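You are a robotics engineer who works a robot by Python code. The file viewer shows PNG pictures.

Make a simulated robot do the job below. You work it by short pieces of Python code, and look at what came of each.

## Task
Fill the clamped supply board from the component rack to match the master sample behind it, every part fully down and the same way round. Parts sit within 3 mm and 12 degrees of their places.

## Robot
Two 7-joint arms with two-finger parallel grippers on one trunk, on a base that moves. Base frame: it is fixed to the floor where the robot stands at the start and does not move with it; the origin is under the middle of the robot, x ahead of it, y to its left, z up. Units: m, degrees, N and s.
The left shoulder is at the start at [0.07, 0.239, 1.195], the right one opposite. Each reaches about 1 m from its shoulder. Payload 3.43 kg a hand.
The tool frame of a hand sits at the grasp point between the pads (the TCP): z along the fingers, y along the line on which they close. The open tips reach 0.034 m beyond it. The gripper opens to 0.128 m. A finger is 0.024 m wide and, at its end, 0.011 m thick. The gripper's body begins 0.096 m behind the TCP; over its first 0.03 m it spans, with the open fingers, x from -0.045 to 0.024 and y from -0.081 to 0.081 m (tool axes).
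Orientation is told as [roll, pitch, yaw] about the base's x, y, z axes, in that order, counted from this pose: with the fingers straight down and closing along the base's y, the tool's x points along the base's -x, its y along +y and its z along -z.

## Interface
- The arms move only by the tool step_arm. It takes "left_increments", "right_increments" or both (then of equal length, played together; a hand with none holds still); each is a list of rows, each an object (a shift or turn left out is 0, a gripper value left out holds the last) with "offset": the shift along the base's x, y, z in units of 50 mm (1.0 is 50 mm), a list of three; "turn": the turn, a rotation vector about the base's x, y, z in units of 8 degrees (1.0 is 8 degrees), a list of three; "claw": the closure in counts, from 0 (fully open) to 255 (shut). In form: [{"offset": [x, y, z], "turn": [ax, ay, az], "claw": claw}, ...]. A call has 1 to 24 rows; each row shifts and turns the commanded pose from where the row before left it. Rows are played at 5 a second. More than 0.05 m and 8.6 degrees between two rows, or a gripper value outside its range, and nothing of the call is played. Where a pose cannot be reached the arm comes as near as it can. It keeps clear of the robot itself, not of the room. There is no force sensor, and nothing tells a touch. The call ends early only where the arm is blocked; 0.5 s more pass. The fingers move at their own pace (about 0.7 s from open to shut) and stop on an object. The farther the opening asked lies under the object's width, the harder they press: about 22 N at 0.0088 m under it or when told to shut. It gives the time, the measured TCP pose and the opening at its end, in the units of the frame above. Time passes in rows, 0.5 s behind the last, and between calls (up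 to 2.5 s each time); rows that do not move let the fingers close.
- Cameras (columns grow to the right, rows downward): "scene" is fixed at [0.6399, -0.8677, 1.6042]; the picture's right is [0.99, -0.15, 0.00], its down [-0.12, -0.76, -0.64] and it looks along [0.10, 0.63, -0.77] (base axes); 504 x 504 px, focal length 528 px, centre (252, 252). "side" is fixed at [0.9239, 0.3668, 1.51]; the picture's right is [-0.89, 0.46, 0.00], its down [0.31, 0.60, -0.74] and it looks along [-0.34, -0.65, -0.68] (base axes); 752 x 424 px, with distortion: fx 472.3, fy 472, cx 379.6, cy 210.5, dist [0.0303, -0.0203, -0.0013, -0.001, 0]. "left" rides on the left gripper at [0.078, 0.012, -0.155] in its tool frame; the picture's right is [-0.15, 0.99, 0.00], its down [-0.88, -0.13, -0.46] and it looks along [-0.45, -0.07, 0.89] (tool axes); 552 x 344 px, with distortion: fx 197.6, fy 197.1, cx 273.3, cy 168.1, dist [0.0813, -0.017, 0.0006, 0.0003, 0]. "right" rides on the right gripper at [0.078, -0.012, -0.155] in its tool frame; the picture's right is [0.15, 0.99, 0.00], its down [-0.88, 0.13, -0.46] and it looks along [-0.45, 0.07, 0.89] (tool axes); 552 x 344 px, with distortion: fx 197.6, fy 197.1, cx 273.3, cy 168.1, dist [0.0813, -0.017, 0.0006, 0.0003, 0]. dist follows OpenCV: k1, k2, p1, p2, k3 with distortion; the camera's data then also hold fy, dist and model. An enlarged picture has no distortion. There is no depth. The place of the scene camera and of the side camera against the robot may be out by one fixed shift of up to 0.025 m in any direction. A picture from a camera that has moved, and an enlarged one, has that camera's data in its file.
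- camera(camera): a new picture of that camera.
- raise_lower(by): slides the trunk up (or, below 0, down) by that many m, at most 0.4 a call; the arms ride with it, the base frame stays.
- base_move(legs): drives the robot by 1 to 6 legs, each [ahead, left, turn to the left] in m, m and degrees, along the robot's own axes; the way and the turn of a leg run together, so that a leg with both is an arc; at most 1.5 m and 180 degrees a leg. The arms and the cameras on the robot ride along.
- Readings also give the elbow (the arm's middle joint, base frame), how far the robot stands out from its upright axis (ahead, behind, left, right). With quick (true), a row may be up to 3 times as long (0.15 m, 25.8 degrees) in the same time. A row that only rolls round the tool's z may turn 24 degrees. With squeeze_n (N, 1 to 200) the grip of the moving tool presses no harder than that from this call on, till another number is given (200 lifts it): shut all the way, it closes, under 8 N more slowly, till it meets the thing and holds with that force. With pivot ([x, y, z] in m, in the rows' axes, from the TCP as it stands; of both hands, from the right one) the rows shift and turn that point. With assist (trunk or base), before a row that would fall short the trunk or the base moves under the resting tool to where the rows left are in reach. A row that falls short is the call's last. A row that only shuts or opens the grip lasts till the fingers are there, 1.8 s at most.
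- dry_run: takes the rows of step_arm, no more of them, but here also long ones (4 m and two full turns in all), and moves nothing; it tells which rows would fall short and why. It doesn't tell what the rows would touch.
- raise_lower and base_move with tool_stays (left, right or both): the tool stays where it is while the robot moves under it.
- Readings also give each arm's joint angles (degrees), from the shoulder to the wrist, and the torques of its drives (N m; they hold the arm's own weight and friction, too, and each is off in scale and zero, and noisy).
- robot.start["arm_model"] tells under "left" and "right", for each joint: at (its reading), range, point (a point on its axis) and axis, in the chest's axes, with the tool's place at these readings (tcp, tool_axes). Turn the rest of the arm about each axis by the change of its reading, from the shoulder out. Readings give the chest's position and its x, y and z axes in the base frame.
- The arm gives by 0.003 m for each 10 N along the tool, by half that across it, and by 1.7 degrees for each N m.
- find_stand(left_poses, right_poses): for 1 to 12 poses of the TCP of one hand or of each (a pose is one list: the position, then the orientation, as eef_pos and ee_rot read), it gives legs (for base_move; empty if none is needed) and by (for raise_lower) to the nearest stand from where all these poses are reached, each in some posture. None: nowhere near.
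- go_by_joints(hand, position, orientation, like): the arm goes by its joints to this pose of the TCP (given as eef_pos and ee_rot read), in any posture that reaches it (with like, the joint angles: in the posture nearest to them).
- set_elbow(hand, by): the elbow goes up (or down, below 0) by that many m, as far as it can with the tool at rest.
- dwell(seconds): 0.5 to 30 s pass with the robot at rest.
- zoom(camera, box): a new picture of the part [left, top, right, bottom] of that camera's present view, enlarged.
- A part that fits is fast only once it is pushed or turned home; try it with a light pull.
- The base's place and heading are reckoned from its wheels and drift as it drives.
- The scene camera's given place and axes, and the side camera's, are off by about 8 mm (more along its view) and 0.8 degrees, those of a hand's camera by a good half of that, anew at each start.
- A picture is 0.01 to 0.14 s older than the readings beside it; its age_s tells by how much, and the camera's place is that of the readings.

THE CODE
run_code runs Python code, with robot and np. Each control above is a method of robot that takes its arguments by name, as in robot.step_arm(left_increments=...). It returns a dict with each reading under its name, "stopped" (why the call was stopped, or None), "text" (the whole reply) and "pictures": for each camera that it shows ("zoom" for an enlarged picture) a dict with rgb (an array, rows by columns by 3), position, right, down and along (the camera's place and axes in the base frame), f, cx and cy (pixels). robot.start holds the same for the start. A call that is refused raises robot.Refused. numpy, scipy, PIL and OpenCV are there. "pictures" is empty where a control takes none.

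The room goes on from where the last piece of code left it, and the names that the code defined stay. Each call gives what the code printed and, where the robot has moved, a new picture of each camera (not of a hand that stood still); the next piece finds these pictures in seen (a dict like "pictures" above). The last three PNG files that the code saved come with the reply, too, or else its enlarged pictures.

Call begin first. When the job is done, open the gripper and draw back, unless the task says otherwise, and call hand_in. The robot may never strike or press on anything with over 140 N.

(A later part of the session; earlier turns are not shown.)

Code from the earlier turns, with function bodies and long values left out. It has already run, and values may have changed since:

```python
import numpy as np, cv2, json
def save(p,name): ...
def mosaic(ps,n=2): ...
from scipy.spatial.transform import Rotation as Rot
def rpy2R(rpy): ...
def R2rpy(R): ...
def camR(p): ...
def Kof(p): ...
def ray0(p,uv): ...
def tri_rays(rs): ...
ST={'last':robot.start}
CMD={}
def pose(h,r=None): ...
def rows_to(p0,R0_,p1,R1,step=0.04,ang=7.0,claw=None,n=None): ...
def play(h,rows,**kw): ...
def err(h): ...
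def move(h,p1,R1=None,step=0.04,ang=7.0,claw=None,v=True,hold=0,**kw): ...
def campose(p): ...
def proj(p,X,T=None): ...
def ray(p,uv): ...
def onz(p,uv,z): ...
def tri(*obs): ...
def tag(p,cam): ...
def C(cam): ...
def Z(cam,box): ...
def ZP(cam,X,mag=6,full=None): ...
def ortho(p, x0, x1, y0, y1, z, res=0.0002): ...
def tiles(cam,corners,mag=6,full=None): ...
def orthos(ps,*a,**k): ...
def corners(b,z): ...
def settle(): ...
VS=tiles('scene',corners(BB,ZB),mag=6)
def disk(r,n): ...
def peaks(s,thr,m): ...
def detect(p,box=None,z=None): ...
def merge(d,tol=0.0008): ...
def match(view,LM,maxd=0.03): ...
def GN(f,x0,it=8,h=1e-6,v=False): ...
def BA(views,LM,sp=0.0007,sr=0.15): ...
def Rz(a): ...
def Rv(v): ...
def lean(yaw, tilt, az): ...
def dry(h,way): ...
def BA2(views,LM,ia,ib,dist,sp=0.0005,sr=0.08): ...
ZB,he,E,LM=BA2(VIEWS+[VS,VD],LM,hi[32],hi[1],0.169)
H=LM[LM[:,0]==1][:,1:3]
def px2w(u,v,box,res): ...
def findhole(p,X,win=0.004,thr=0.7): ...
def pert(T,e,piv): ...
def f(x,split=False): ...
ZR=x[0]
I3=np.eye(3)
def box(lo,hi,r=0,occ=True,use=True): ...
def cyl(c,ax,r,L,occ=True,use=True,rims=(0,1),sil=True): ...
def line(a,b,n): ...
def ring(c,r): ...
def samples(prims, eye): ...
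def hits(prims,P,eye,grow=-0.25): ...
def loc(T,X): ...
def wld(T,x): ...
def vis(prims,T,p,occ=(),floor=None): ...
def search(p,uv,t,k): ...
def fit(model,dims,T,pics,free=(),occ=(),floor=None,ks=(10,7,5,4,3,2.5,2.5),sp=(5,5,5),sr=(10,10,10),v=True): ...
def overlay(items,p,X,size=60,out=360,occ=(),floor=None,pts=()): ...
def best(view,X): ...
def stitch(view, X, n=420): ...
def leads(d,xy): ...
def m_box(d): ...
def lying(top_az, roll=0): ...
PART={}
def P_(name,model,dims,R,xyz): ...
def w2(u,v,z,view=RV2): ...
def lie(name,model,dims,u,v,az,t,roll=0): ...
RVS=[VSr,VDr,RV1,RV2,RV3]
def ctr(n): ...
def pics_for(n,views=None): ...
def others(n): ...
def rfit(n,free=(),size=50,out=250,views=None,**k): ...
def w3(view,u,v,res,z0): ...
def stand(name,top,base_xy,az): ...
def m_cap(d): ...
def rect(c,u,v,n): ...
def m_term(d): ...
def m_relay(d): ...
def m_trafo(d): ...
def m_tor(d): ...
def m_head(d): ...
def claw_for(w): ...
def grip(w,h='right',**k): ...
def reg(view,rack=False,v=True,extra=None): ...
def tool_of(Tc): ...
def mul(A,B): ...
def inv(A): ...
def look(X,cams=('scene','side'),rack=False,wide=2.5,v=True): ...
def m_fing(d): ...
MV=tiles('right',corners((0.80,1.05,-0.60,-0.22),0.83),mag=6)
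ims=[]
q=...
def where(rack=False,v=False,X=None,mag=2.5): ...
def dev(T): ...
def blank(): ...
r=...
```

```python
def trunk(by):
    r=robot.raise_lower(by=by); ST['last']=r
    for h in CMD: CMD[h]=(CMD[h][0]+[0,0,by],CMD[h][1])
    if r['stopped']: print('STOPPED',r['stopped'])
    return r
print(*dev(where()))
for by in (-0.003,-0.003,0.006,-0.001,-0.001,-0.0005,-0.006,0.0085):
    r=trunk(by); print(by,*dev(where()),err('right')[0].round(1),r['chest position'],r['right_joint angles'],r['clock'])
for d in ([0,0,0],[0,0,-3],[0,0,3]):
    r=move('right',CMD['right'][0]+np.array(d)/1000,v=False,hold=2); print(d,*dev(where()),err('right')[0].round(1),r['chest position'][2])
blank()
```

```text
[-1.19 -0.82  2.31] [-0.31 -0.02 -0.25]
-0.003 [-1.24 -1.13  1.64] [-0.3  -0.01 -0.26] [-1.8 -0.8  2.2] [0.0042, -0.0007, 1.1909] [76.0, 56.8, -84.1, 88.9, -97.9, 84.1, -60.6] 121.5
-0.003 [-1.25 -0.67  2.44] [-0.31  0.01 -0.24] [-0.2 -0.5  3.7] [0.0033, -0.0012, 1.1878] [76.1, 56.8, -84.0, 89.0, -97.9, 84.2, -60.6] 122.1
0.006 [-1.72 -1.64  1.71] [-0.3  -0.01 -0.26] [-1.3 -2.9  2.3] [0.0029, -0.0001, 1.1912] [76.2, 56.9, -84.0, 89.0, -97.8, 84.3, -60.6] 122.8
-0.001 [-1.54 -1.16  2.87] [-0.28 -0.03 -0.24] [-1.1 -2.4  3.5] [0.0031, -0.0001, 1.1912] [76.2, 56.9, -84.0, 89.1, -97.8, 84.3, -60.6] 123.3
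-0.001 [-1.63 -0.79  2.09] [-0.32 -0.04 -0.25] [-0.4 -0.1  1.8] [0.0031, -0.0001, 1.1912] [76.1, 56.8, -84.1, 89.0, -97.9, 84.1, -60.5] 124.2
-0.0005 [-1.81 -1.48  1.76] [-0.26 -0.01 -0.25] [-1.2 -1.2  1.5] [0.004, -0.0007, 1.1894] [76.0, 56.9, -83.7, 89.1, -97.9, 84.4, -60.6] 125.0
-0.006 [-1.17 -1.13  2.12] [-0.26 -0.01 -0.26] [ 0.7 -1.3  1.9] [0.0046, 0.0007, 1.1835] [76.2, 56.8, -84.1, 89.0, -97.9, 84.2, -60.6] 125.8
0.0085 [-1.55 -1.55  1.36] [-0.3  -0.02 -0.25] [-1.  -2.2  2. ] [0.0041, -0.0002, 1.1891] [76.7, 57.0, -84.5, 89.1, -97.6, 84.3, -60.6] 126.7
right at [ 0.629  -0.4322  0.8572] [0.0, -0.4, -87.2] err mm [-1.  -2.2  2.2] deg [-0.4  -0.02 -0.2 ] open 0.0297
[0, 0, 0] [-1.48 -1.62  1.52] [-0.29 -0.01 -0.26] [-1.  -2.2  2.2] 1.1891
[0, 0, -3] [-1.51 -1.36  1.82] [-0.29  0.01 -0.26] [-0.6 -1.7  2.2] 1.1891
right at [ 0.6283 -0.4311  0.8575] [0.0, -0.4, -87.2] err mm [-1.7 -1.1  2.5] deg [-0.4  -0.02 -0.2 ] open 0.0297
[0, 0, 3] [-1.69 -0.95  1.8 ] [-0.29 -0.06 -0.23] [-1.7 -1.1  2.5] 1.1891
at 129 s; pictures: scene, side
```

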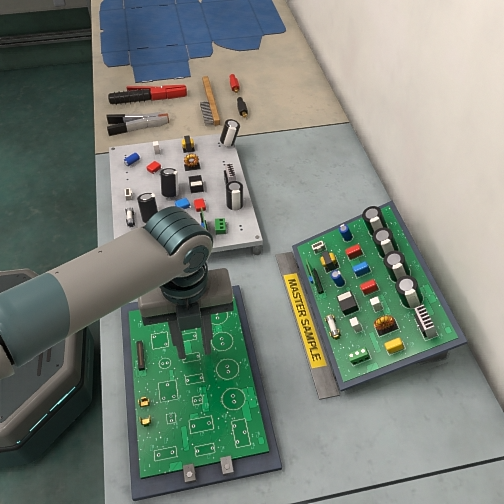

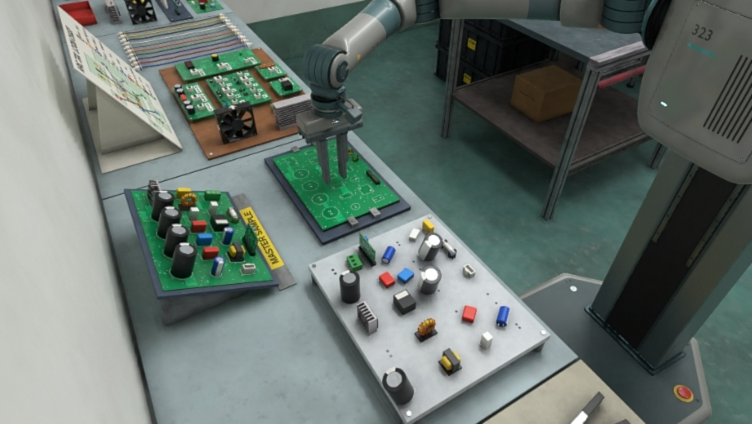

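```python
RYAW=2.85
def nest(i,j): # i rows from near (0..3), j columns from left (0..4)
    return np.array([0.6653,-0.050,ZR])+Rz(RYAW)@np.array([(i-2)*0.070,(2-j)*0.0651,0])
print([nest(i,j)[:2].round(4) for i,j in((2,0),(2,1),(3,3),(0,2),(0,4),(1,0),(2,4),(3,2),(0,3))])
def m_sink(d):
    out=[box([d['x0'],-d['w']/2,0],[d['x1'],d['w']/2,d['h']]),box([d['tx'],-d['tw']/2,d['t0']],[d['x0'],d['tw']/2,d['t1']])]
    for y in np.linspace(-d['w']/2+d['ft']/2,d['w']/2-d['ft']/2,7): out.append(box([d['x1'],y-d['ft']/2,0],[d['x2'],y+d['ft']/2,d['h']]))
    return out+leads(d,[(-6.7,12.5),(-6.7,-12.5),(6.7,0)])
P_('sink',m_sink,dict(x0=-5,x1=-1.5,x2=9.5,tx=-9.5,w=39,tw=30,h=36,t0=4,t1=28,ft=1.8,ll=5),Rz(RYAW),nest(3,2))
def m_card(d): return [box([-d['t']/2,-d['w']/2,d['z0']],[d['t']/2,d['w']/2,d['h']]),box([-d['t']/2-d['bt'],d['by0'],d['bz0']],[-d['t']/2,d['by1'],d['bz1']]),box([-d['t']/2-d['kt'],d['ky0'],d['kz0']],[-d['t']/2,d['ky1'],d['kz1']],use=False)]
def m_slot(d): return [box([-d['a']/2,-d['b']/2,0],[d['a']/2,d['b']/2,d['h']])]
P_('card',m_card,dict(t=2,w=50,z0=2,h=44,bt=6,by0=-19,by1=-8,bz0=28,bz1=38,kt=3,ky0=0,ky1=20,kz0=28,kz1=38),Rz(RYAW),nest(2,4))
P_('rslot',m_slot,dict(a=9,b=52,h=8),Rz(RYAW),nest(2,4))
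def m_fuse(d): return [cyl([0,-d['L']/2+d['c'],0],1,d['r'],d['L']-2*d['c']),cyl([0,-d['L']/2,0],1,d['R'],d['c']),cyl([0,d['L']/2-d['c'],0],1,d['R'],d['c'])]
P_('fuse',m_fuse,dict(L=38,c=9,r=5,R=5.15,h=0),Rz(RYAW),nest(0,3)+[0,0,0.012])
ims=[]
for n,fr in (('sink','x0 x1 x2 tx w tw h t1 ft'),('card','t w h bt by0 by1 bz0 bz1'),('rslot','a b h'),('fuse','L c r R')):
    k=dict(sp=(0.05,0.05,0.05),sr=(0.1,0.1,0.1)) if n=='sink' else dict(sp=(1,1,0.05),sr=(3,3,3)) if n!='fuse' else dict(sr=(3,0.1,3))
    rfit(n,fr.split(),ks=(10,8,6),**k); ims+=rfit(n,fr.split(),size=70,out=300,**k)
save(mosaic(ims,5),'a.png')
```

```text
[array([0.6588, 0.08  ]), array([0.6621, 0.015 ]), array([ 0.7385, -0.1115]), array([ 0.5255, -0.057 ]), array([ 0.5319, -0.187 ]), array([0.5889, 0.0766]), array([ 0.6718, -0.18  ]), array([ 0.7352, -0.0465]), array([ 0.5287, -0.122 ])]
sink fit n 1624 inl 0.70 pos [ 0.7352 -0.0463  0.8266] rpy [-0.1  0.2  2.9] sd [0.04 0.06 0.05 0.05 0.02 0.05] {'x0': -4.49, 'x1': -1.33, 'x2': 10.62, 'tx': -9.17, 'w': 40.08, 'tw': 31.22, 'h': 35.94, 't1': 23.43, 'ft': 1.79}
sink fit n 1618 inl 0.74 pos [ 0.7352 -0.0463  0.8266] rpy [-0.   0.3  2.9] sd [0.05 0.07 0.05 0.05 0.03 0.05] {'x0': -4.52, 'x1': -1.37, 'x2': 10.58, 'tx': -9.15, 'w': 40.07, 'tw': 31.23, 'h': 35.96, 't1': 23.47, 'ft': 1.78}
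card fit n 429 inl 0.75 pos [ 0.6725 -0.1797  0.8266] rpy [ 1.1 -2.7  2.5] sd [0.18 0.19 0.1  0.12 0.1  0.05] {'t': 1.83, 'w': 53.94, 'h': 43.51, 'bt': 5.88, 'by0': -16.89, 'by1': -7.24, 'bz0': 30.2, 'bz1': 38.91}
card fit n 431 inl 0.81 pos [ 0.6719 -0.1799  0.8266] rpy [-0.9 -2.   3. ] sd [0.26 0.21 0.1  0.14 0.15 0.05] {'t': 1.95, 'w': 55.32, 'h': 43.4, 'bt': 5.82, 'by0': -17.86, 'by1': -8.42, 'bz0': 29.36, 'bz1': 38.51}
rslot fit n 161 inl 0.79 pos [ 0.6717 -0.1795  0.8266] rpy [-0.  -0.7  3.1] sd [0.28 0.74 0.11 0.07 0.09 0.05] {'a': 9.31, 'b': 51.4, 'h': 8.46}
rslot fit n 166 inl 0.87 pos [ 0.6715 -0.1796  0.8266] rpy [-0.1 -0.3  2.9] sd [0.31 0.74 0.13 0.07 0.1  0.05] {'a': 9.61, 'b': 51.32, 'h': 8.44}
fuse fit n 876 inl 0.76 pos [ 0.528  -0.1216  0.8365] rpy [ 0.2 -0.   2.9] sd [0.19 0.1  0.1  0.02 0.03 0.05] {'L': 36.59, 'c': 7.97, 'r': 5.1, 'R': 5.31}
fuse fit n 879 inl 0.79 pos [ 0.528  -0.1216  0.8365] rpy [-0.1  0.   3. ] sd [0.2  0.1  0.11 0.03 0.03 0.06] {'L': 36.38, 'c': 7.9, 'r': 5.11, 'R': 5.34}
at 129 s; pictures: a.png
```

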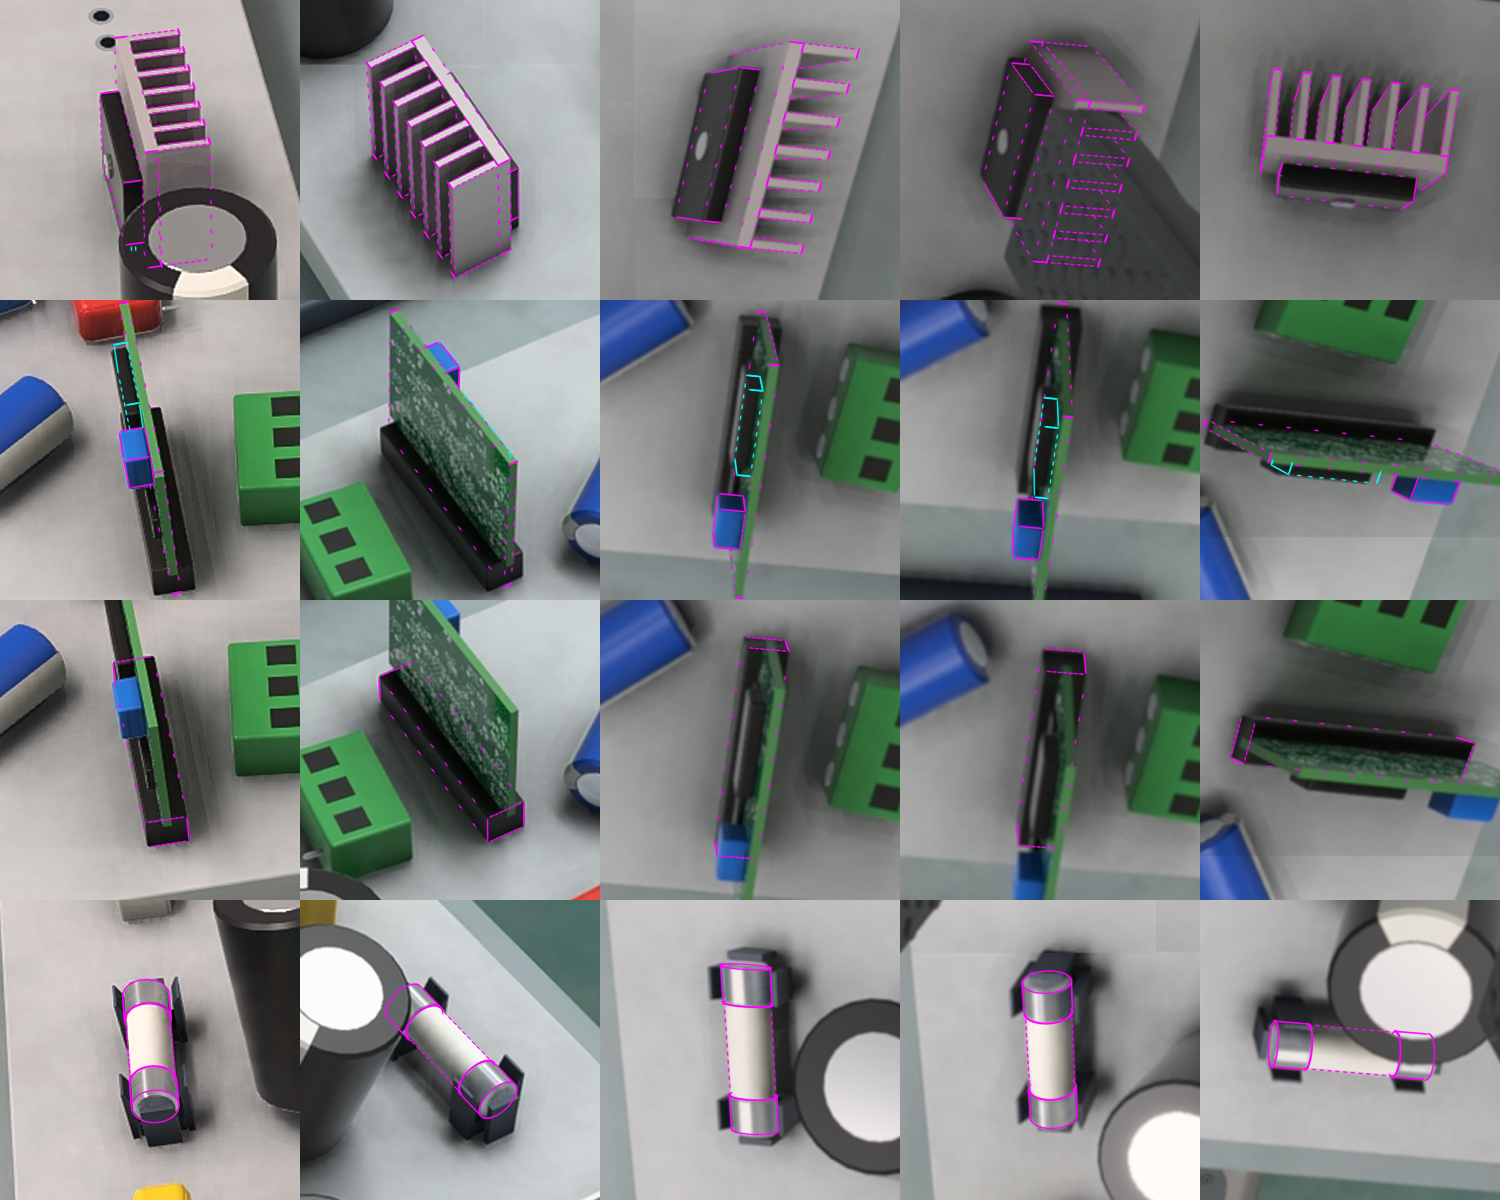

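```python
big=H[[32,31,30,7,5,3,2,1]]; u,s,vt=np.linalg.svd(big-big.mean(0)); d=vt[0]*np.sign(vt[0][1]); BYAW=np.degrees(np.arctan2(-d[0],d[1]))
TB=(Rz(BYAW),np.array([0.6,-0.46,ZB])); Hb=loc(TB,np.c_[H,np.full(len(H),ZB)])[:,:2]
def mid(*i): return Hb[list(i)].mean(0)
r2=mid(29,16)[0]; r3=mid(19,18)[0]
PL={'cap1':(mid(32,31),-90),'cap2':(mid(30,7),-90),'cap3':(mid(5,3),-90),'cap4':(mid(2,1),-90),
    'sink':([mid(32,31)[0],mid(6,4)[1]],0),'small1':(mid(34,33),90),'red1':(mid(29,16),0),'blue':(mid(9,15),0),'red2':([r2,Hb[14][1]],0),
    'white1':(mid(11,10),0),'toroid':(mid(8,13),0),'yellow':([r2,Hb[12][1]],0),'header':(mid(35,28),0),'trafo':(mid(22,26),0),'small2':(mid(21,24),0),
    'relay':([r3,(Hb[23][1]+mid(25,17)[1])/2],90),'white2':(mid(19,18),90),'term':(mid(20,27),180)}
for k,(xy,a) in PL.items(): print(k,np.round(xy,2),a)
print('sink holes',Hb[[6,0,4]]-PL['sink'][0],'relay',Hb[[23,25,17]]-PL['relay'][0],'trafo',Hb[[22,26]]-PL['trafo'][0],'film',Hb[29]-Hb[16],Hb[9]-Hb[15],'hdr',Hb[35]-Hb[28],'term',Hb[20]-Hb[27],'tor',Hb[8]-Hb[13])
def place(k,da=0): xy,a=PL[k]; return TB[0]@Rz(a+da),wld(TB,[xy[0],xy[1],0])
def bortho(view,x0,x1,y0,y1,z=0,res=0.2):
    xs=np.arange(x1,x0,-res); ys=np.arange(y1,y0,-res); Xg,Yg=np.meshgrid(xs,ys,indexing='ij'); P=wld(TB,np.stack([Xg,Yg,np.full_like(Xg,z)],-1))
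    acc=np.zeros(P.shape,np.float32); w=np.zeros(P.shape[:2],np.float32)
    for p in view:
        uv=proj(p,P).astype(np.float32); Hh,W=p['rgb'].shape[:2]; m=(uv[...,0]>1)&(uv[...,0]<W-2)&(uv[...,1]>1)&(uv[...,1]<Hh-2)
        acc+=cv2.remap(p['rgb'],uv[...,0],uv[...,1],cv2.INTER_CUBIC)*m[...,None]; w+=m
    return (acc/np.maximum(w,1)[...,None]).astype(np.uint8)
im=bortho(VS,-90,115,-155,145,0,0.25)
for k,(xy,a) in PL.items():
    c=((145-xy[1])/0.25,(115-xy[0])/0.25); cv2.drawMarker(im,(int(round(c[0])),int(round(c[1]))),(255,0,255),cv2.MARKER_CROSS,14,1); cv2.putText(im,k,(int(c[0])-20,int(c[1])-22),0,0.5,(255,255,0),1)
save(im,'a.png')
```

```text
cap1 [ 78.54 101.48] -90
cap2 [78.54 48.51] -90
cap3 [78.54 -4.5 ] -90
cap4 [ 78.54 -57.53] -90
sink [  78.54 -113.53] 0
small1 [ 22.54 111.48] 90
red1 [22.55 68.51] 0
blue [22.54 28.52] 0
red2 [ 22.55 -11.5 ] 0
white1 [ 22.53 -48.53] 0
toroid [ 22.53 -88.53] 0
yellow [  22.55 -127.5 ] 0
header [-34.47 114.48] 0
trafo [-25.46  71.49] 0
small2 [-21.47  26.52] 0
relay [-21.48 -23.48] 90
white2 [-21.48 -69.49] 90
term [ -35.48 -121.55] 180
sink holes [[ -6.4054  12.4856]
 [  7.0123  -0.0306]
 [ -6.408  -12.4856]] relay [[ -0.0053  11.012 ]
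 [ -7.9967 -11.0093]
 [  8.0034 -11.0146]] trafo [[ 8.9957 -9.002 ]
 [-8.9957  9.002 ]] film [22.3118  0.004 ] [22.2822 -0.0069] hdr [12.002  -0.0133] term [20.0054 -0.0204] tor [24.0108 -0.0074]
at 129 s; pictures: a.png
```

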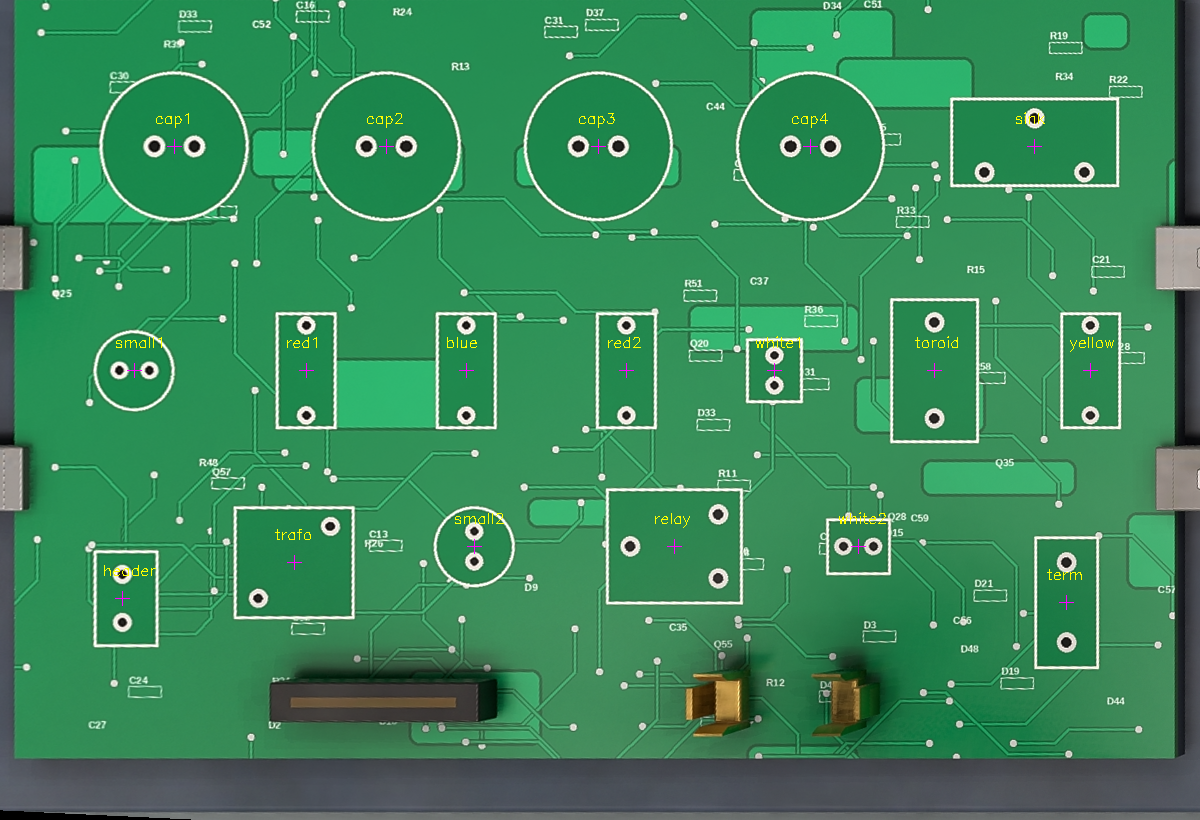

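```python
PL['header']=(PL['header'][0],180)
lib3=r'''
TIP=33.5
def fingers(o):
    out=[]
    for s in(-1,1):
        for (z0,z1,t,w) in((-6,TIP,11,12),(-96,-6,18,13.5)):
            ys=sorted([s*o/2,s*(o/2+t)]); out.append(box([-w,ys[0],z0],[w,ys[1],z1]))
    return out+[box([-45,-81,-150],[24,81,-96]),box([55,-35,-190],[100,25,-135])]
def sdf(prims,P):
    d=np.full(len(P),1e9)
    for g in prims:
        if g['t']=='box':
            q=np.abs(P-(g['lo']+g['hi'])/2)-(g['hi']-g['lo'])/2+g['r']; e=np.linalg.norm(np.maximum(q,0),axis=1)+np.minimum(q.max(1),0)-g['r']
        elif g['t']=='cyl':
            a=g['ax']; Q=P-g['c']; q=np.c_[np.linalg.norm(np.delete(Q,a,1),axis=1)-g['r'],np.abs(Q[:,a]-g['L']/2)-g['L']/2]; e=np.linalg.norm(np.maximum(q,0),axis=1)+np.minimum(q.max(1),0)
        else: continue
        d=np.minimum(d,e)
    return d
def surf(prims,h=2.0):
    P=[]
    for g in prims:
        if g['t']=='box':
            ax=[np.linspace(g['lo'][i],g['hi'][i],min(30,max(2,int((g['hi'][i]-g['lo'][i])/h)+1))) for i in range(3)]
            G=np.stack(np.meshgrid(*ax,indexing='ij'),-1); m=np.ones(G.shape[:3],bool); m[1:-1,1:-1,1:-1]=False; P.append(G[m])
        elif g['t']=='cyl':
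            a=g['ax'];b,c=(a+1)%3,(a+2)%3
            for s in np.linspace(0,g['L'],max(2,int(g['L']/h))):
                th=np.linspace(0,6.283,24); P.append(g['c']+s*I3[a]+g['r']*(np.outer(np.cos(th),I3[b])+np.outer(np.sin(th),I3[c])))
    return np.vstack(P)
def clear(Tt,o,skip=(),back=(0,10,20,35,50,70),dirn=None,prims=None):
    P=wld(Tt,surf(prims or fingers(o))); dirn=np.array([0,0,1.]) if dirn is None else dirn; out={}
    for k,a in PART.items():
        if k in skip or np.linalg.norm(ctr(k)-Tt[1])>0.28: continue
        pr=a['m'](a['d']); out[k]=round(float(min(sdf(pr,loc(a['T'],P+dirn*b/1000)).min() for b in back)),1)
    return sorted(out.items(),key=lambda x:x[1])[:4],'low z',round(float(P[:,2].min()),4)
def tool_at(tip,R): return R,np.array(tip)-R[:,2]*TIP/1000
def tipof(T): return T[1]+T[0][:,2]*TIP/1000
def cur(): return CMD['right'][1],CMD['right'][0]
def go(T,step=0.04,ang=7.0,hold=0,n=None,**k):
    p0,Rc=CMD['right']; r=play('right',rows_to(p0,Rc,T[1],T[0],step,ang,n=n)+[{'offset':[0,0,0]}]*hold,**k); CMD['right']=(np.array(T[1],float),T[0])
    e=err('right')
    if np.linalg.norm(e[0])>4.5 or np.linalg.norm(e[1])>1.5: print(' !off',e[0].round(1),e[1].round(1),r['right_joint angles'])
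    if r['stopped']: raise RuntimeError('stopped')
    return r
def up(T,mm,d=(0,0,1)): return T[0],T[1]+np.array(d,float)*mm/1000
def travel(T,yaw,safe=0.915,last=30):
    # tip up to the safe height, across (through the wanted yaw), down to `last` mm over T
    T0=cur(); t0=tipof(T0); t1=tipof(T)
    if t0[2]<safe: go(up(T0,(safe-t0[2])*1000),step=0.02); t0=tipof(cur())
    y0=ST['yaw']; n=int(np.ceil(abs(yaw-y0)/80)); e=np.array([t1[0],t1[1],max(safe,t1[2]+last/1000)])
    for i in range(1,n):
        go(tool_at(t0+(e-t0)*i/n,lean(y0+(yaw-y0)*i/n,0,0)))
    go(tool_at(e,T[0])); ST['yaw']=yaw
    r=go(up(T,last),step=0.02,hold=1); return r
def onrack(): return tipof(cur())[1]>-0.26
def meas(v=False):
    T=cur(); full=C('right'); X=tipof(T)
    ws=[ZP('right',X,2.5,full)]
    if onrack(): ws=[Z('right',b) for b in([90,0,280,120],[270,0,460,120],[90,100,280,220],[270,100,460,220])]
    Tc=reg(ws,onrack(),v)
    return tool_of(campose(ws[0]))
def rebase(T,g=0.6):
    Rc,pc=cur(); rv=Rot.from_matrix(T[0]@Rc.T).as_rotvec(); R=Rot.from_rotvec(rv*max(g,0.9)).as_matrix()@Rc
    t=tipof((Rc,pc)); t=t+g*(tipof(T)-t); R,p=tool_at(t,R); CMD['right']=(p,R)
def diff(T,Tg): return ((tipof(T)-tipof(Tg))*1000).round(2),Rot.from_matrix(T[0]@Tg[0].T).as_rotvec(degrees=True).round(2)
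def servo(Tg,tol=0.5,n=5,v=True,g=0.7):
    for i in range(n):
        T=meas(); e,a=diff(T,Tg)
        if np.abs(e[:2]).max()<tol and abs(e[2])<max(tol,0.5) and np.abs(a).max()<0.3: break
        if i==n-1: break
        rebase(T,g if np.abs(e).max()<1.5 else 0.9); go(Tg,step=0.005,hold=2)
    if v: print(' servo',i,e,a)
    return T
def show3(items,ps,X,size=70,out=400,name='a.png',**k):
    save(mosaic([overlay(items,p,X,size,out,**k) for p in ps],len(ps)),name)
def M(n): return PART[n]['m'](PART[n]['d'])
'''
exec(lib3)
ST['yaw']=-87
for n in('yellow','redA','redB','blueF'): PART[n]['d'].update(a=26,b=12,h=20,p=22.3)
PART['yellow']['T']=(Rz(92.6),np.array([0.5320,-0.1865,ZR]))
T=meas(); rebase(T,1.0)
G=tool_at(PART['yellow']['T'][1]+[0,0,0.008],lean(2.6,0,0)); print(clear(G,36,['yellow']))
grip(0.036); r=travel(G,2.6,last=25); print(r['right_joint angles'])
T=meas(True); print(diff(T,up(G,25))); T=servo(up(G,25))
ps,TT,w=look(ctr('yellow'),rack=True); show3([(M('yellow'),PART['yellow']['T']),(fingers(36)[:4:2],TT)],ps,ctr('yellow')+[0,0,0.01],90)
```

```text
([('whiteL', 11.3), ('fuse', 17.7), ('capC', 19.9), ('smallB', 74.8)], 'low z', 0.8346)
[79.6, 41.8, -85.8, 116.3, -98.2, 91.2, -108.6]
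 reg n 51 / 51 dev mm [-0.57  0.05  0.29] deg [-0.03  0.1   0.  ]
(array([-1.17, -0.27, -1.81]), array([-0.36,  0.24,  0.14]))
 servo 4 [ 0.39 -0.08  0.02] [-0.05  0.37  0.1 ]
 reg n 3 / 3 dev mm [-1.33  0.53 -0.73] deg [-0.    0.02  0.02]
at 139 s; pictures: scene, right, side, a.png
```

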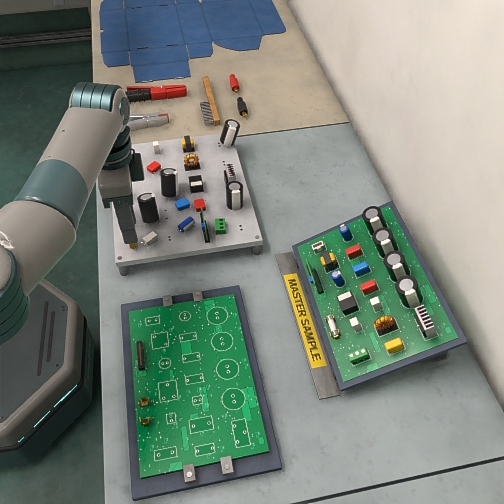

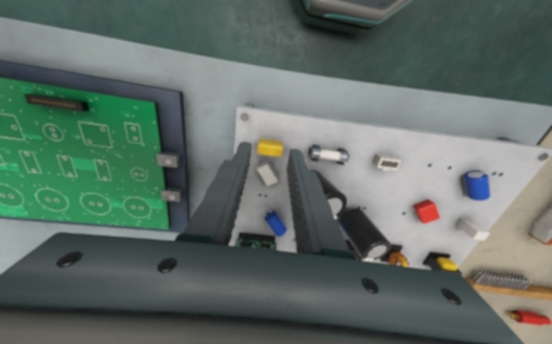

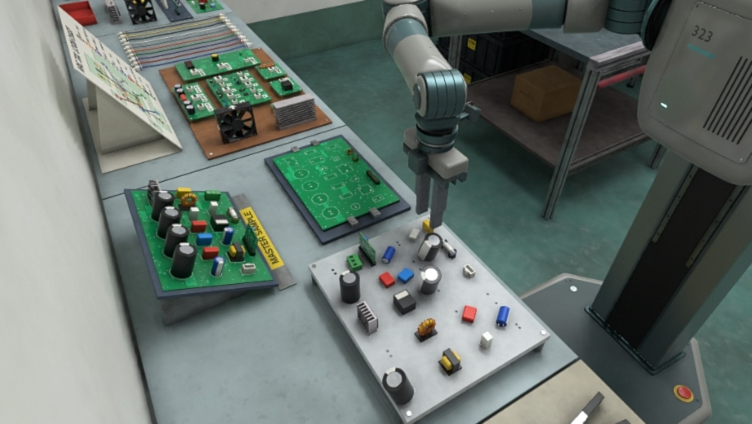

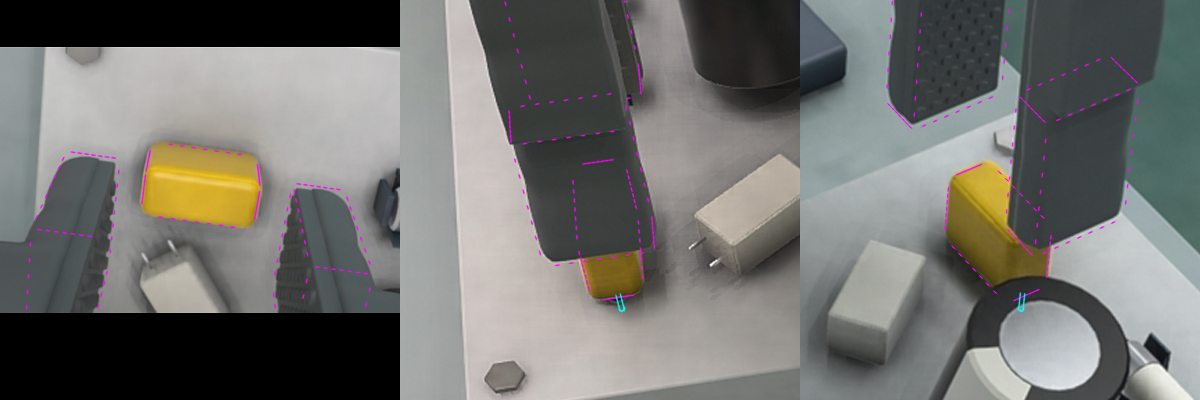

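```python
lib4=r'''
def rebase(T,g=0.6):
    Rc,pc=cur(); rv=Rot.from_matrix(T[0]@Rc.T).as_rotvec(); a=np.degrees(np.linalg.norm(rv)); R=Rot.from_rotvec(rv*(0.8 if a>0.6 else 0.4)).as_matrix()@Rc
    t=tipof((Rc,pc)); t=t+g*(tipof(T)-t); R,p=tool_at(t,R); CMD['right']=(p,R)
def servo(Tg,tol=0.5,n=5,v=True,g=0.6,atol=0.45):
    for i in range(n):
        T=meas(); e,a=diff(T,Tg)
        if np.abs(e[:2]).max()<tol and abs(e[2])<max(tol,0.5) and np.abs(a).max()<atol: break
        if i==n-1: break
        rebase(T,g if np.abs(e).max()<1.5 else 0.9); go(Tg,step=0.005,hold=2)
    if v: print(' servo',i,e,a)
    return T
HELD={}
def opening(): return ST['last']['right_opening']*1000
def close_on(n,force=None):
    k={} if force is None else dict(squeeze_n=force)
    r=play('right',[{'claw':255}],**k); r=play('right',[{'offset':[0,0,0]}]*2); T=meas(); HELD.update(n=n,T=mul(inv(T),PART[n]['T']))
    print(' closed',opening(),'in hand',(HELD['T'][1]*1000).round(1)); return T
def rpy(R): return Rot.from_matrix(R).as_euler('xyz',degrees=True).round(1)
def pdiff(T,Tg): return ((T[1]-Tg[1])@TB[0]*1000).round(2),(Rot.from_matrix(T[0]@Tg[0].T).as_rotvec(degrees=True)@TB[0]).round(2)
def inhand(cams=('scene','side'),size=60,out=400,name='a.png',ks=(8,6,4,3,2.5,2.5),sp=(2,2,2),sr=(4,4,4),free=(),rack=False,zc=None):
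    n=HELD['n']; a=PART[n]; X=wld(mul(cur(),HELD['T']),[0,0,a['d']['h']/2-3 if zc is None else zc])
    ps,TT,w=look(X,cams,rack=rack); occ=[(fingers(opening()+1),TT)]+others(n)
    T,dm=fit(a['m'],a['d'],mul(TT,HELD['T']),ps,free,occ=occ,ks=ks,sp=sp,sr=sr,floor=ZR if rack else ZB)
    old=HELD['T']; HELD['T']=mul(inv(TT),T); a['T']=T; HELD['ps']=ps; HELD['TT']=TT
    print(' in hand',(HELD['T'][1]*1000).round(2),'change',((HELD['T'][1]-old[1])*1000).round(2),Rot.from_matrix(HELD['T'][0]@old[0].T).as_rotvec(degrees=True).round(1))
    show3([(a['m'](dm),T)],ps,X,size,out,name,occ=occ); return T,TT
def tool_for(Tp): return mul(Tp,inv(HELD['T']))
'''
exec(lib4)
go(up(G,3),step=0.01,hold=1); T=meas(); rebase(T,0.6); go(G,step=0.003,hold=1); T=servo(G,n=3)
T=close_on('yellow')
go(up(G,10),step=0.002,hold=1); print(opening(),diff(meas(),up(G,10)))
TP=place('yellow',0); Gp=tool_for(TP); print(R2rpy(Gp[0]),clear(Gp,36,['yellow']))
r=travel(Gp,-87,last=20); print(r['right_joint angles'],opening())
servo(up(Gp,20),n=2); go(up(Gp,10),step=0.005,hold=1)
T,TT=inhand(); print(pdiff(T,TP))
```

```text
servo 0 [-0.35  0.27  0.18] [ 0.29 -0.1   0.13]
 closed 26.200000000000003 in hand [ 0.5  0.  41.7]
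26.200000000000003 (array([-0.22,  0.34, -0.13]), array([ 0.29, -0.02,  0.14]))
[  0.23    -0.0346 -87.0312] ([], 'low z', 0.8087)
[75.5, 63.0, -81.0, 72.2, -95.2, 83.5, -84.2] 26.200000000000003
 servo 1 [-0.09 -0.1  -0.17] [ 0.1  -0.28  0.16]
 reg n 45 / 45 dev mm [ 0.7  -0.15  0.44] deg [ 0.07 -0.04 -0.03]
 fit n 41 inl 0.98 pos [ 0.6289 -0.5862  0.809 ] rpy [ 2.4 -0.2  3.1] sd [2.63 0.85 0.87 0.2  0.23 0.2 ] {}
 in hand [ 0.16 -0.29 41.53] change [-0.37 -0.32 -0.18] [ 0.1  2.4 -0.1]
(array([-0.01, -0.01,  8.4 ]), array([ 2.43, -0.17,  0.27]))
at 152 s; pictures: scene, right, side, a.png
```

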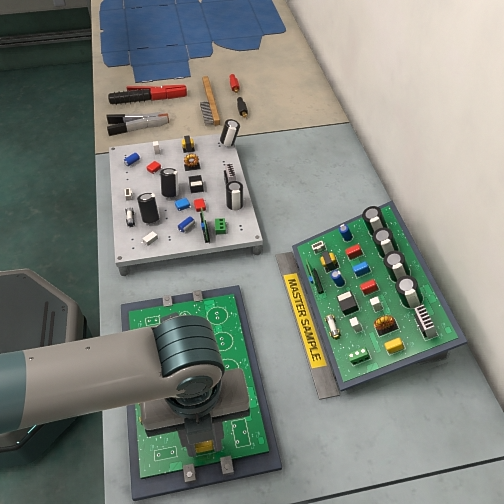

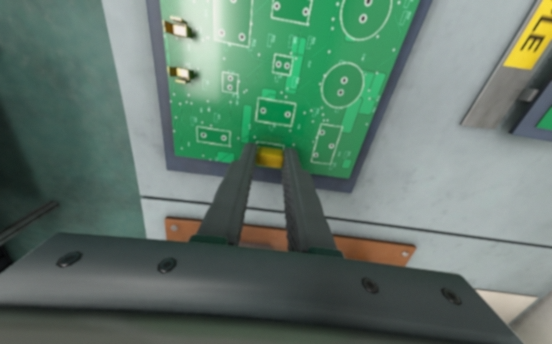

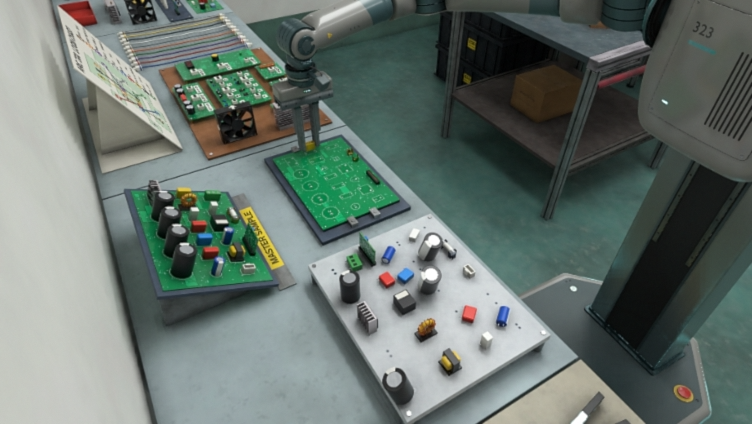

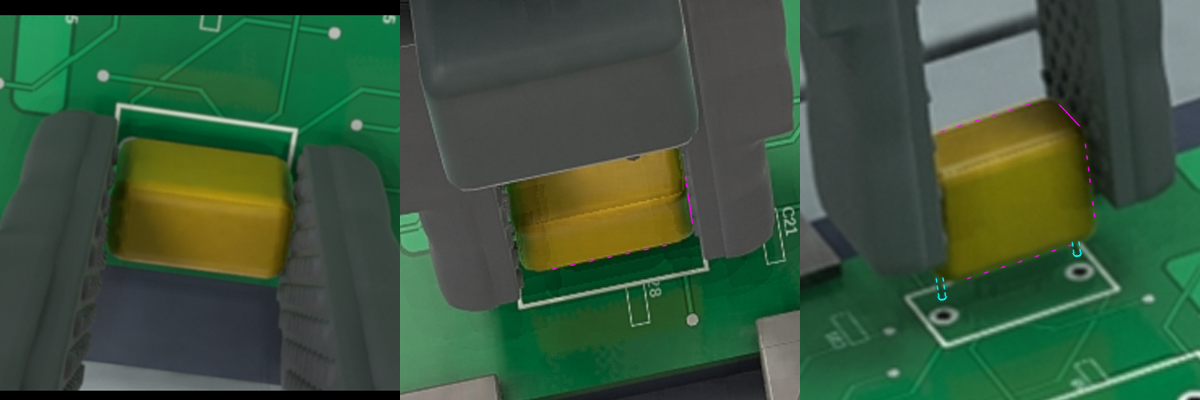

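```python
lib5=r'''
def inhand(cams=('scene','side'),size=60,out=400,name='a.png',ks=(8,6,4,3,2.5,2.5),sp=(2,2,2),sr=(4,4,4),free=(),rack=False,zc=None,raw=False):
    n=HELD['n']; a=PART[n]; X=wld(mul(cur(),HELD['T']),[0,0,a['d']['h']/2-3 if zc is None else zc])
    ps,TT,w=look(X,cams,rack=rack); occ=[(fingers(opening()+1)[:-1],TT)]+others(n)
    T,dm=fit(a['m'],a['d'],mul(TT,HELD['T']),ps,free,occ=occ,ks=ks,sp=sp,sr=sr,floor=ZR if rack else ZB)
    old=HELD['T']; HELD['T']=mul(inv(TT),T); a['T']=T; HELD['ps']=ps; HELD['TT']=TT
    print(' in hand',(HELD['T'][1]*1000).round(2),'change',((HELD['T'][1]-old[1])*1000).round(2),Rot.from_matrix(HELD['T'][0]@old[0].T).as_rotvec(degrees=True).round(1))
    ims=[overlay([(a['m'](dm),T)],p,X,size,out,occ=occ,floor=ZR if rack else ZB) for p in ps]
    if raw: ims+=[overlay([],p,X,size,out) for p in ps]
    save(mosaic(ims,len(ps)),name); return T,TT
'''
exec(lib5)
T,TT=inhand(raw=True,size=45); print(pdiff(T,TP),diff(TT,cur()))
```

```text
reg n 44 / 44 dev mm [ 0.68 -0.11  0.42] deg [ 0.07 -0.03 -0.03]
 fit n 82 inl 0.93 pos [ 0.6288 -0.586   0.8088] rpy [3.7 0.2 3.1] sd [0.5  0.51 0.46 0.13 0.08 0.13] {}
 in hand [ 0.33 -0.33 41.69] change [ 0.17 -0.04  0.16] [ 0.4  1.2 -0. ]
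(array([-0.07,  0.19,  8.23]), array([3.66, 0.25, 0.28])) (array([ 0.23,  0.4 , -1.79]), array([ 0.07, -0.28,  0.17]))
at 152 s; pictures: a.png
```

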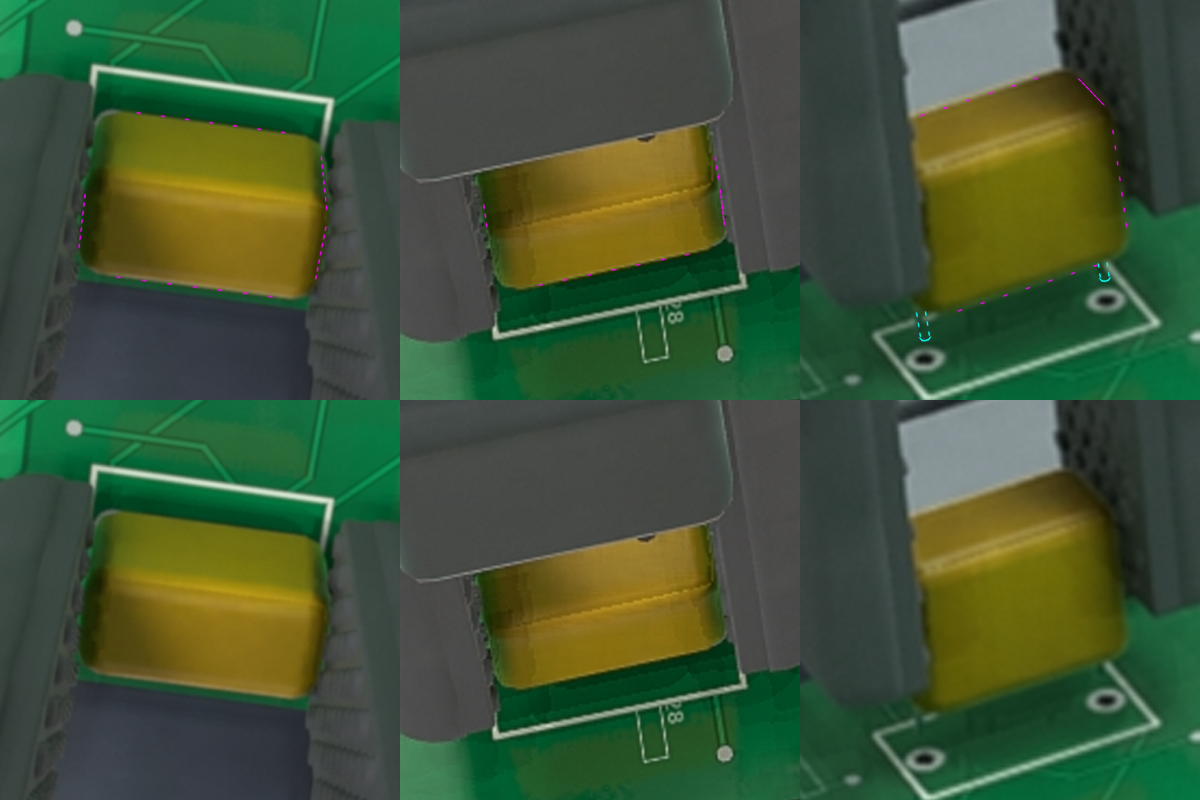

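```python
lib6=r'''
def state(TP):
    TT=meas(); T=mul(TT,HELD['T']); e,a=pdiff(T,TP); tipe=(wld(T,[0,0,-5])-wld(TP,[0,0,-5]))@TB[0]*1000
    return TT,np.r_[tipe[:2],e[2]].round(2),a
def tryin(TP,off=(0,0),hover=7.5,depth=2.0,tol=0.3,n=5):
    Tp=(TP[0],TP[1]+TB[0]@np.r_[off,0]/1000); Gp=tool_for(Tp)
    go(up(Gp,hover),step=0.003,hold=2); servo(up(Gp,hover),tol=tol,n=n)
    go(up(Gp,depth),step=0.001,hold=2); TT,e,a=state(TP); print(' at depth',depth,'->',e,a); return e[2]<depth+1.5
'''
exec(lib6)
HELD['T']=(Rv([0,-2.5,0])@HELD['T'][0],HELD['T'][1]); T,TT=inhand(sr=(0.7,0.7,0.7),ks=(3,2.5,2.5)); print(pdiff(T,TP))
ok=tryin(TP); print(ok,opening())
old=HELD['T']; T,TT=inhand(raw=True,size=45,sr=(0.7,0.7,0.7)); print(pdiff(T,TP))
```

```text
reg n 45 / 45 dev mm [ 0.67 -0.11  0.42] deg [ 0.07 -0.04 -0.03]
 fit n 70 inl 0.83 pos [ 0.6288 -0.5862  0.8087] rpy [1.1 0.2 3.1] sd [0.4  0.46 0.39 0.11 0.07 0.13] {}
 in hand [ 0.17 -0.35 41.73] change [-0.16 -0.02  0.04] [-0.  -0.1 -0. ]
(array([-0.1 ,  0.03,  8.18]), array([1.09, 0.22, 0.26]))
 servo 4 [-0.13  0.   -0.16] [0.04 0.07 0.26]
 at depth 2.0 -> [0.16 0.37 2.12] [0.02 0.11 0.26]
True 26.200000000000003
 reg n 45 / 45 dev mm [-0.05  1.07 -0.04] deg [ 0.06 -0.01  0.08]
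 fit n 74 inl 0.86 pos [ 0.6291 -0.5858  0.8026] rpy [ 0.1 -0.1  3.2] sd [0.39 0.43 0.37 0.1  0.07 0.12] {}
 in hand [ 0.16 -0.29 41.77] change [-0.01  0.07  0.04] [-0.2  0.  -0. ]
(array([0.21, 0.36, 2.08]), array([ 0.07, -0.08,  0.3 ]))
at 158 s; pictures: scene, right, side, a.png
```

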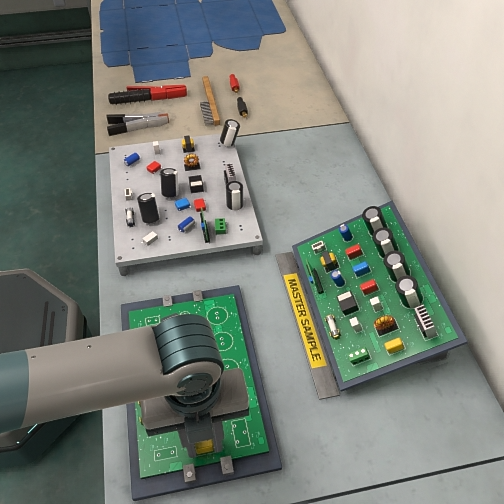

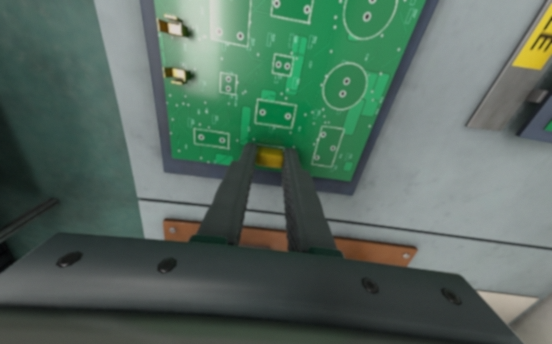

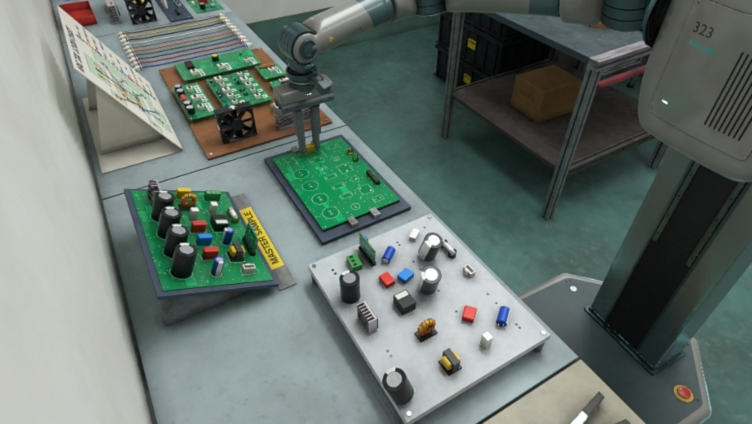

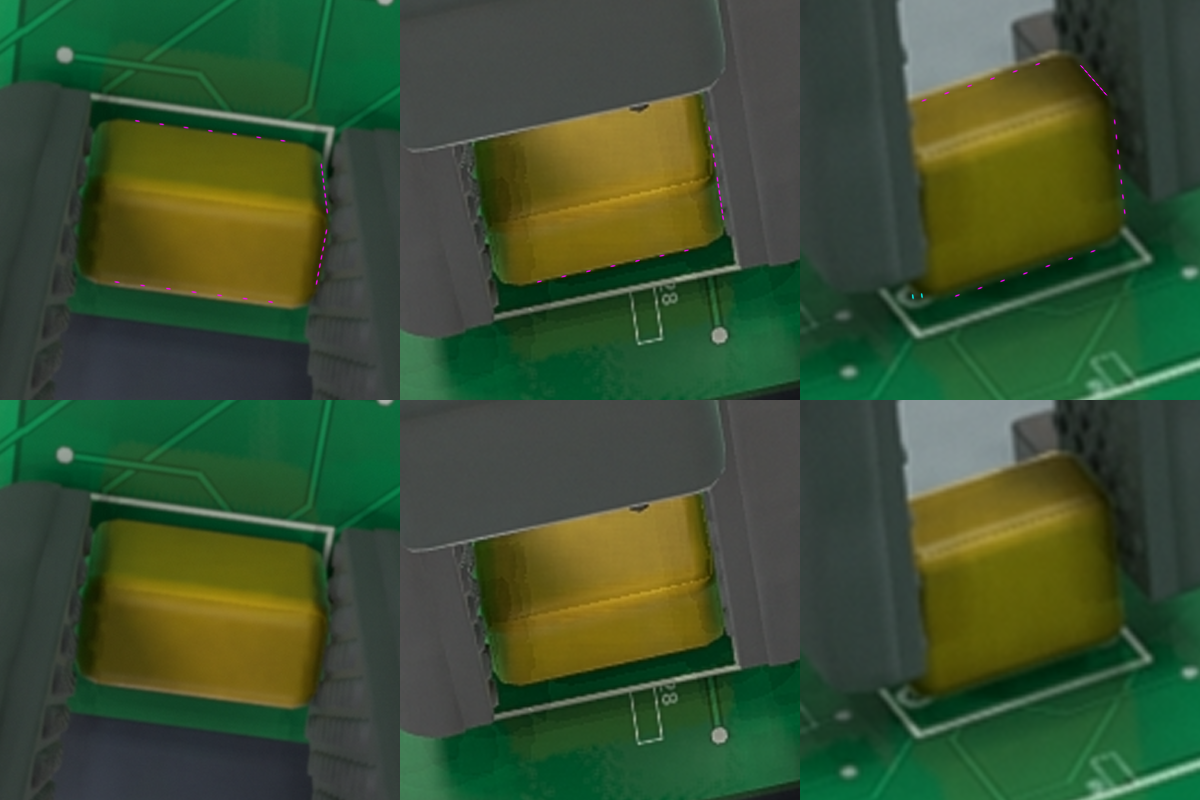

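```python
Gp=tool_for(TP)
for dz in (0.5,-1,-2.5,-4):
    r=go(up(Gp,dz),step=0.001,hold=2); TT,e,a=state(TP); print(dz,e,a,opening(),r['right_joint torques'])
T,TT=inhand(raw=False,size=45,sr=(0.7,0.7,0.7)); print(pdiff(T,TP))
```

```text
0.5 [0.23 0.23 0.24] [ 0.07 -0.15  0.31] 26.200000000000003 [21.97, 7.09, 6.31, 1.28, -0.19, 0.0, -0.14]
-1 [ 0.19  0.37 -0.03] [-0.06 -0.12  0.25] 26.200000000000003 [21.58, 5.88, 5.19, 2.44, 0.32, 0.13, -0.06]
-2.5 [ 0.19  0.39 -0.08] [-0.01 -0.09  0.27] 26.200000000000003 [20.01, 5.95, 4.89, 1.76, 0.21, 0.0, -0.13]
 !off [1.7 0.2 4.6] [0.  0.1 0.4] [74.0, 62.3, -82.7, 71.6, -95.9, 80.5, -83.7]
-4 [ 0.25  0.37 -0.17] [ 0.21 -0.06  0.29] 26.200000000000003 [19.33, 6.73, 4.16, 1.36, -0.15, -0.02, -0.16]
 reg n 44 / 45 dev mm [0.75 0.85 0.87] deg [ 0.03 -0.01  0.02]
 fit n 73 inl 0.85 pos [ 0.6291 -0.5861  0.801 ] rpy [ 0.3 -0.1  3.1] sd [0.53 0.46 0.42 0.12 0.1  0.14] {}
 in hand [-0.07 -0.31 41.18] change [-0.23 -0.02 -0.59] [-0.   0.1  0. ]
(array([0.19, 0.14, 0.42]), array([ 0.3 , -0.11,  0.28]))
at 161 s; pictures: scene, side, a.png
```

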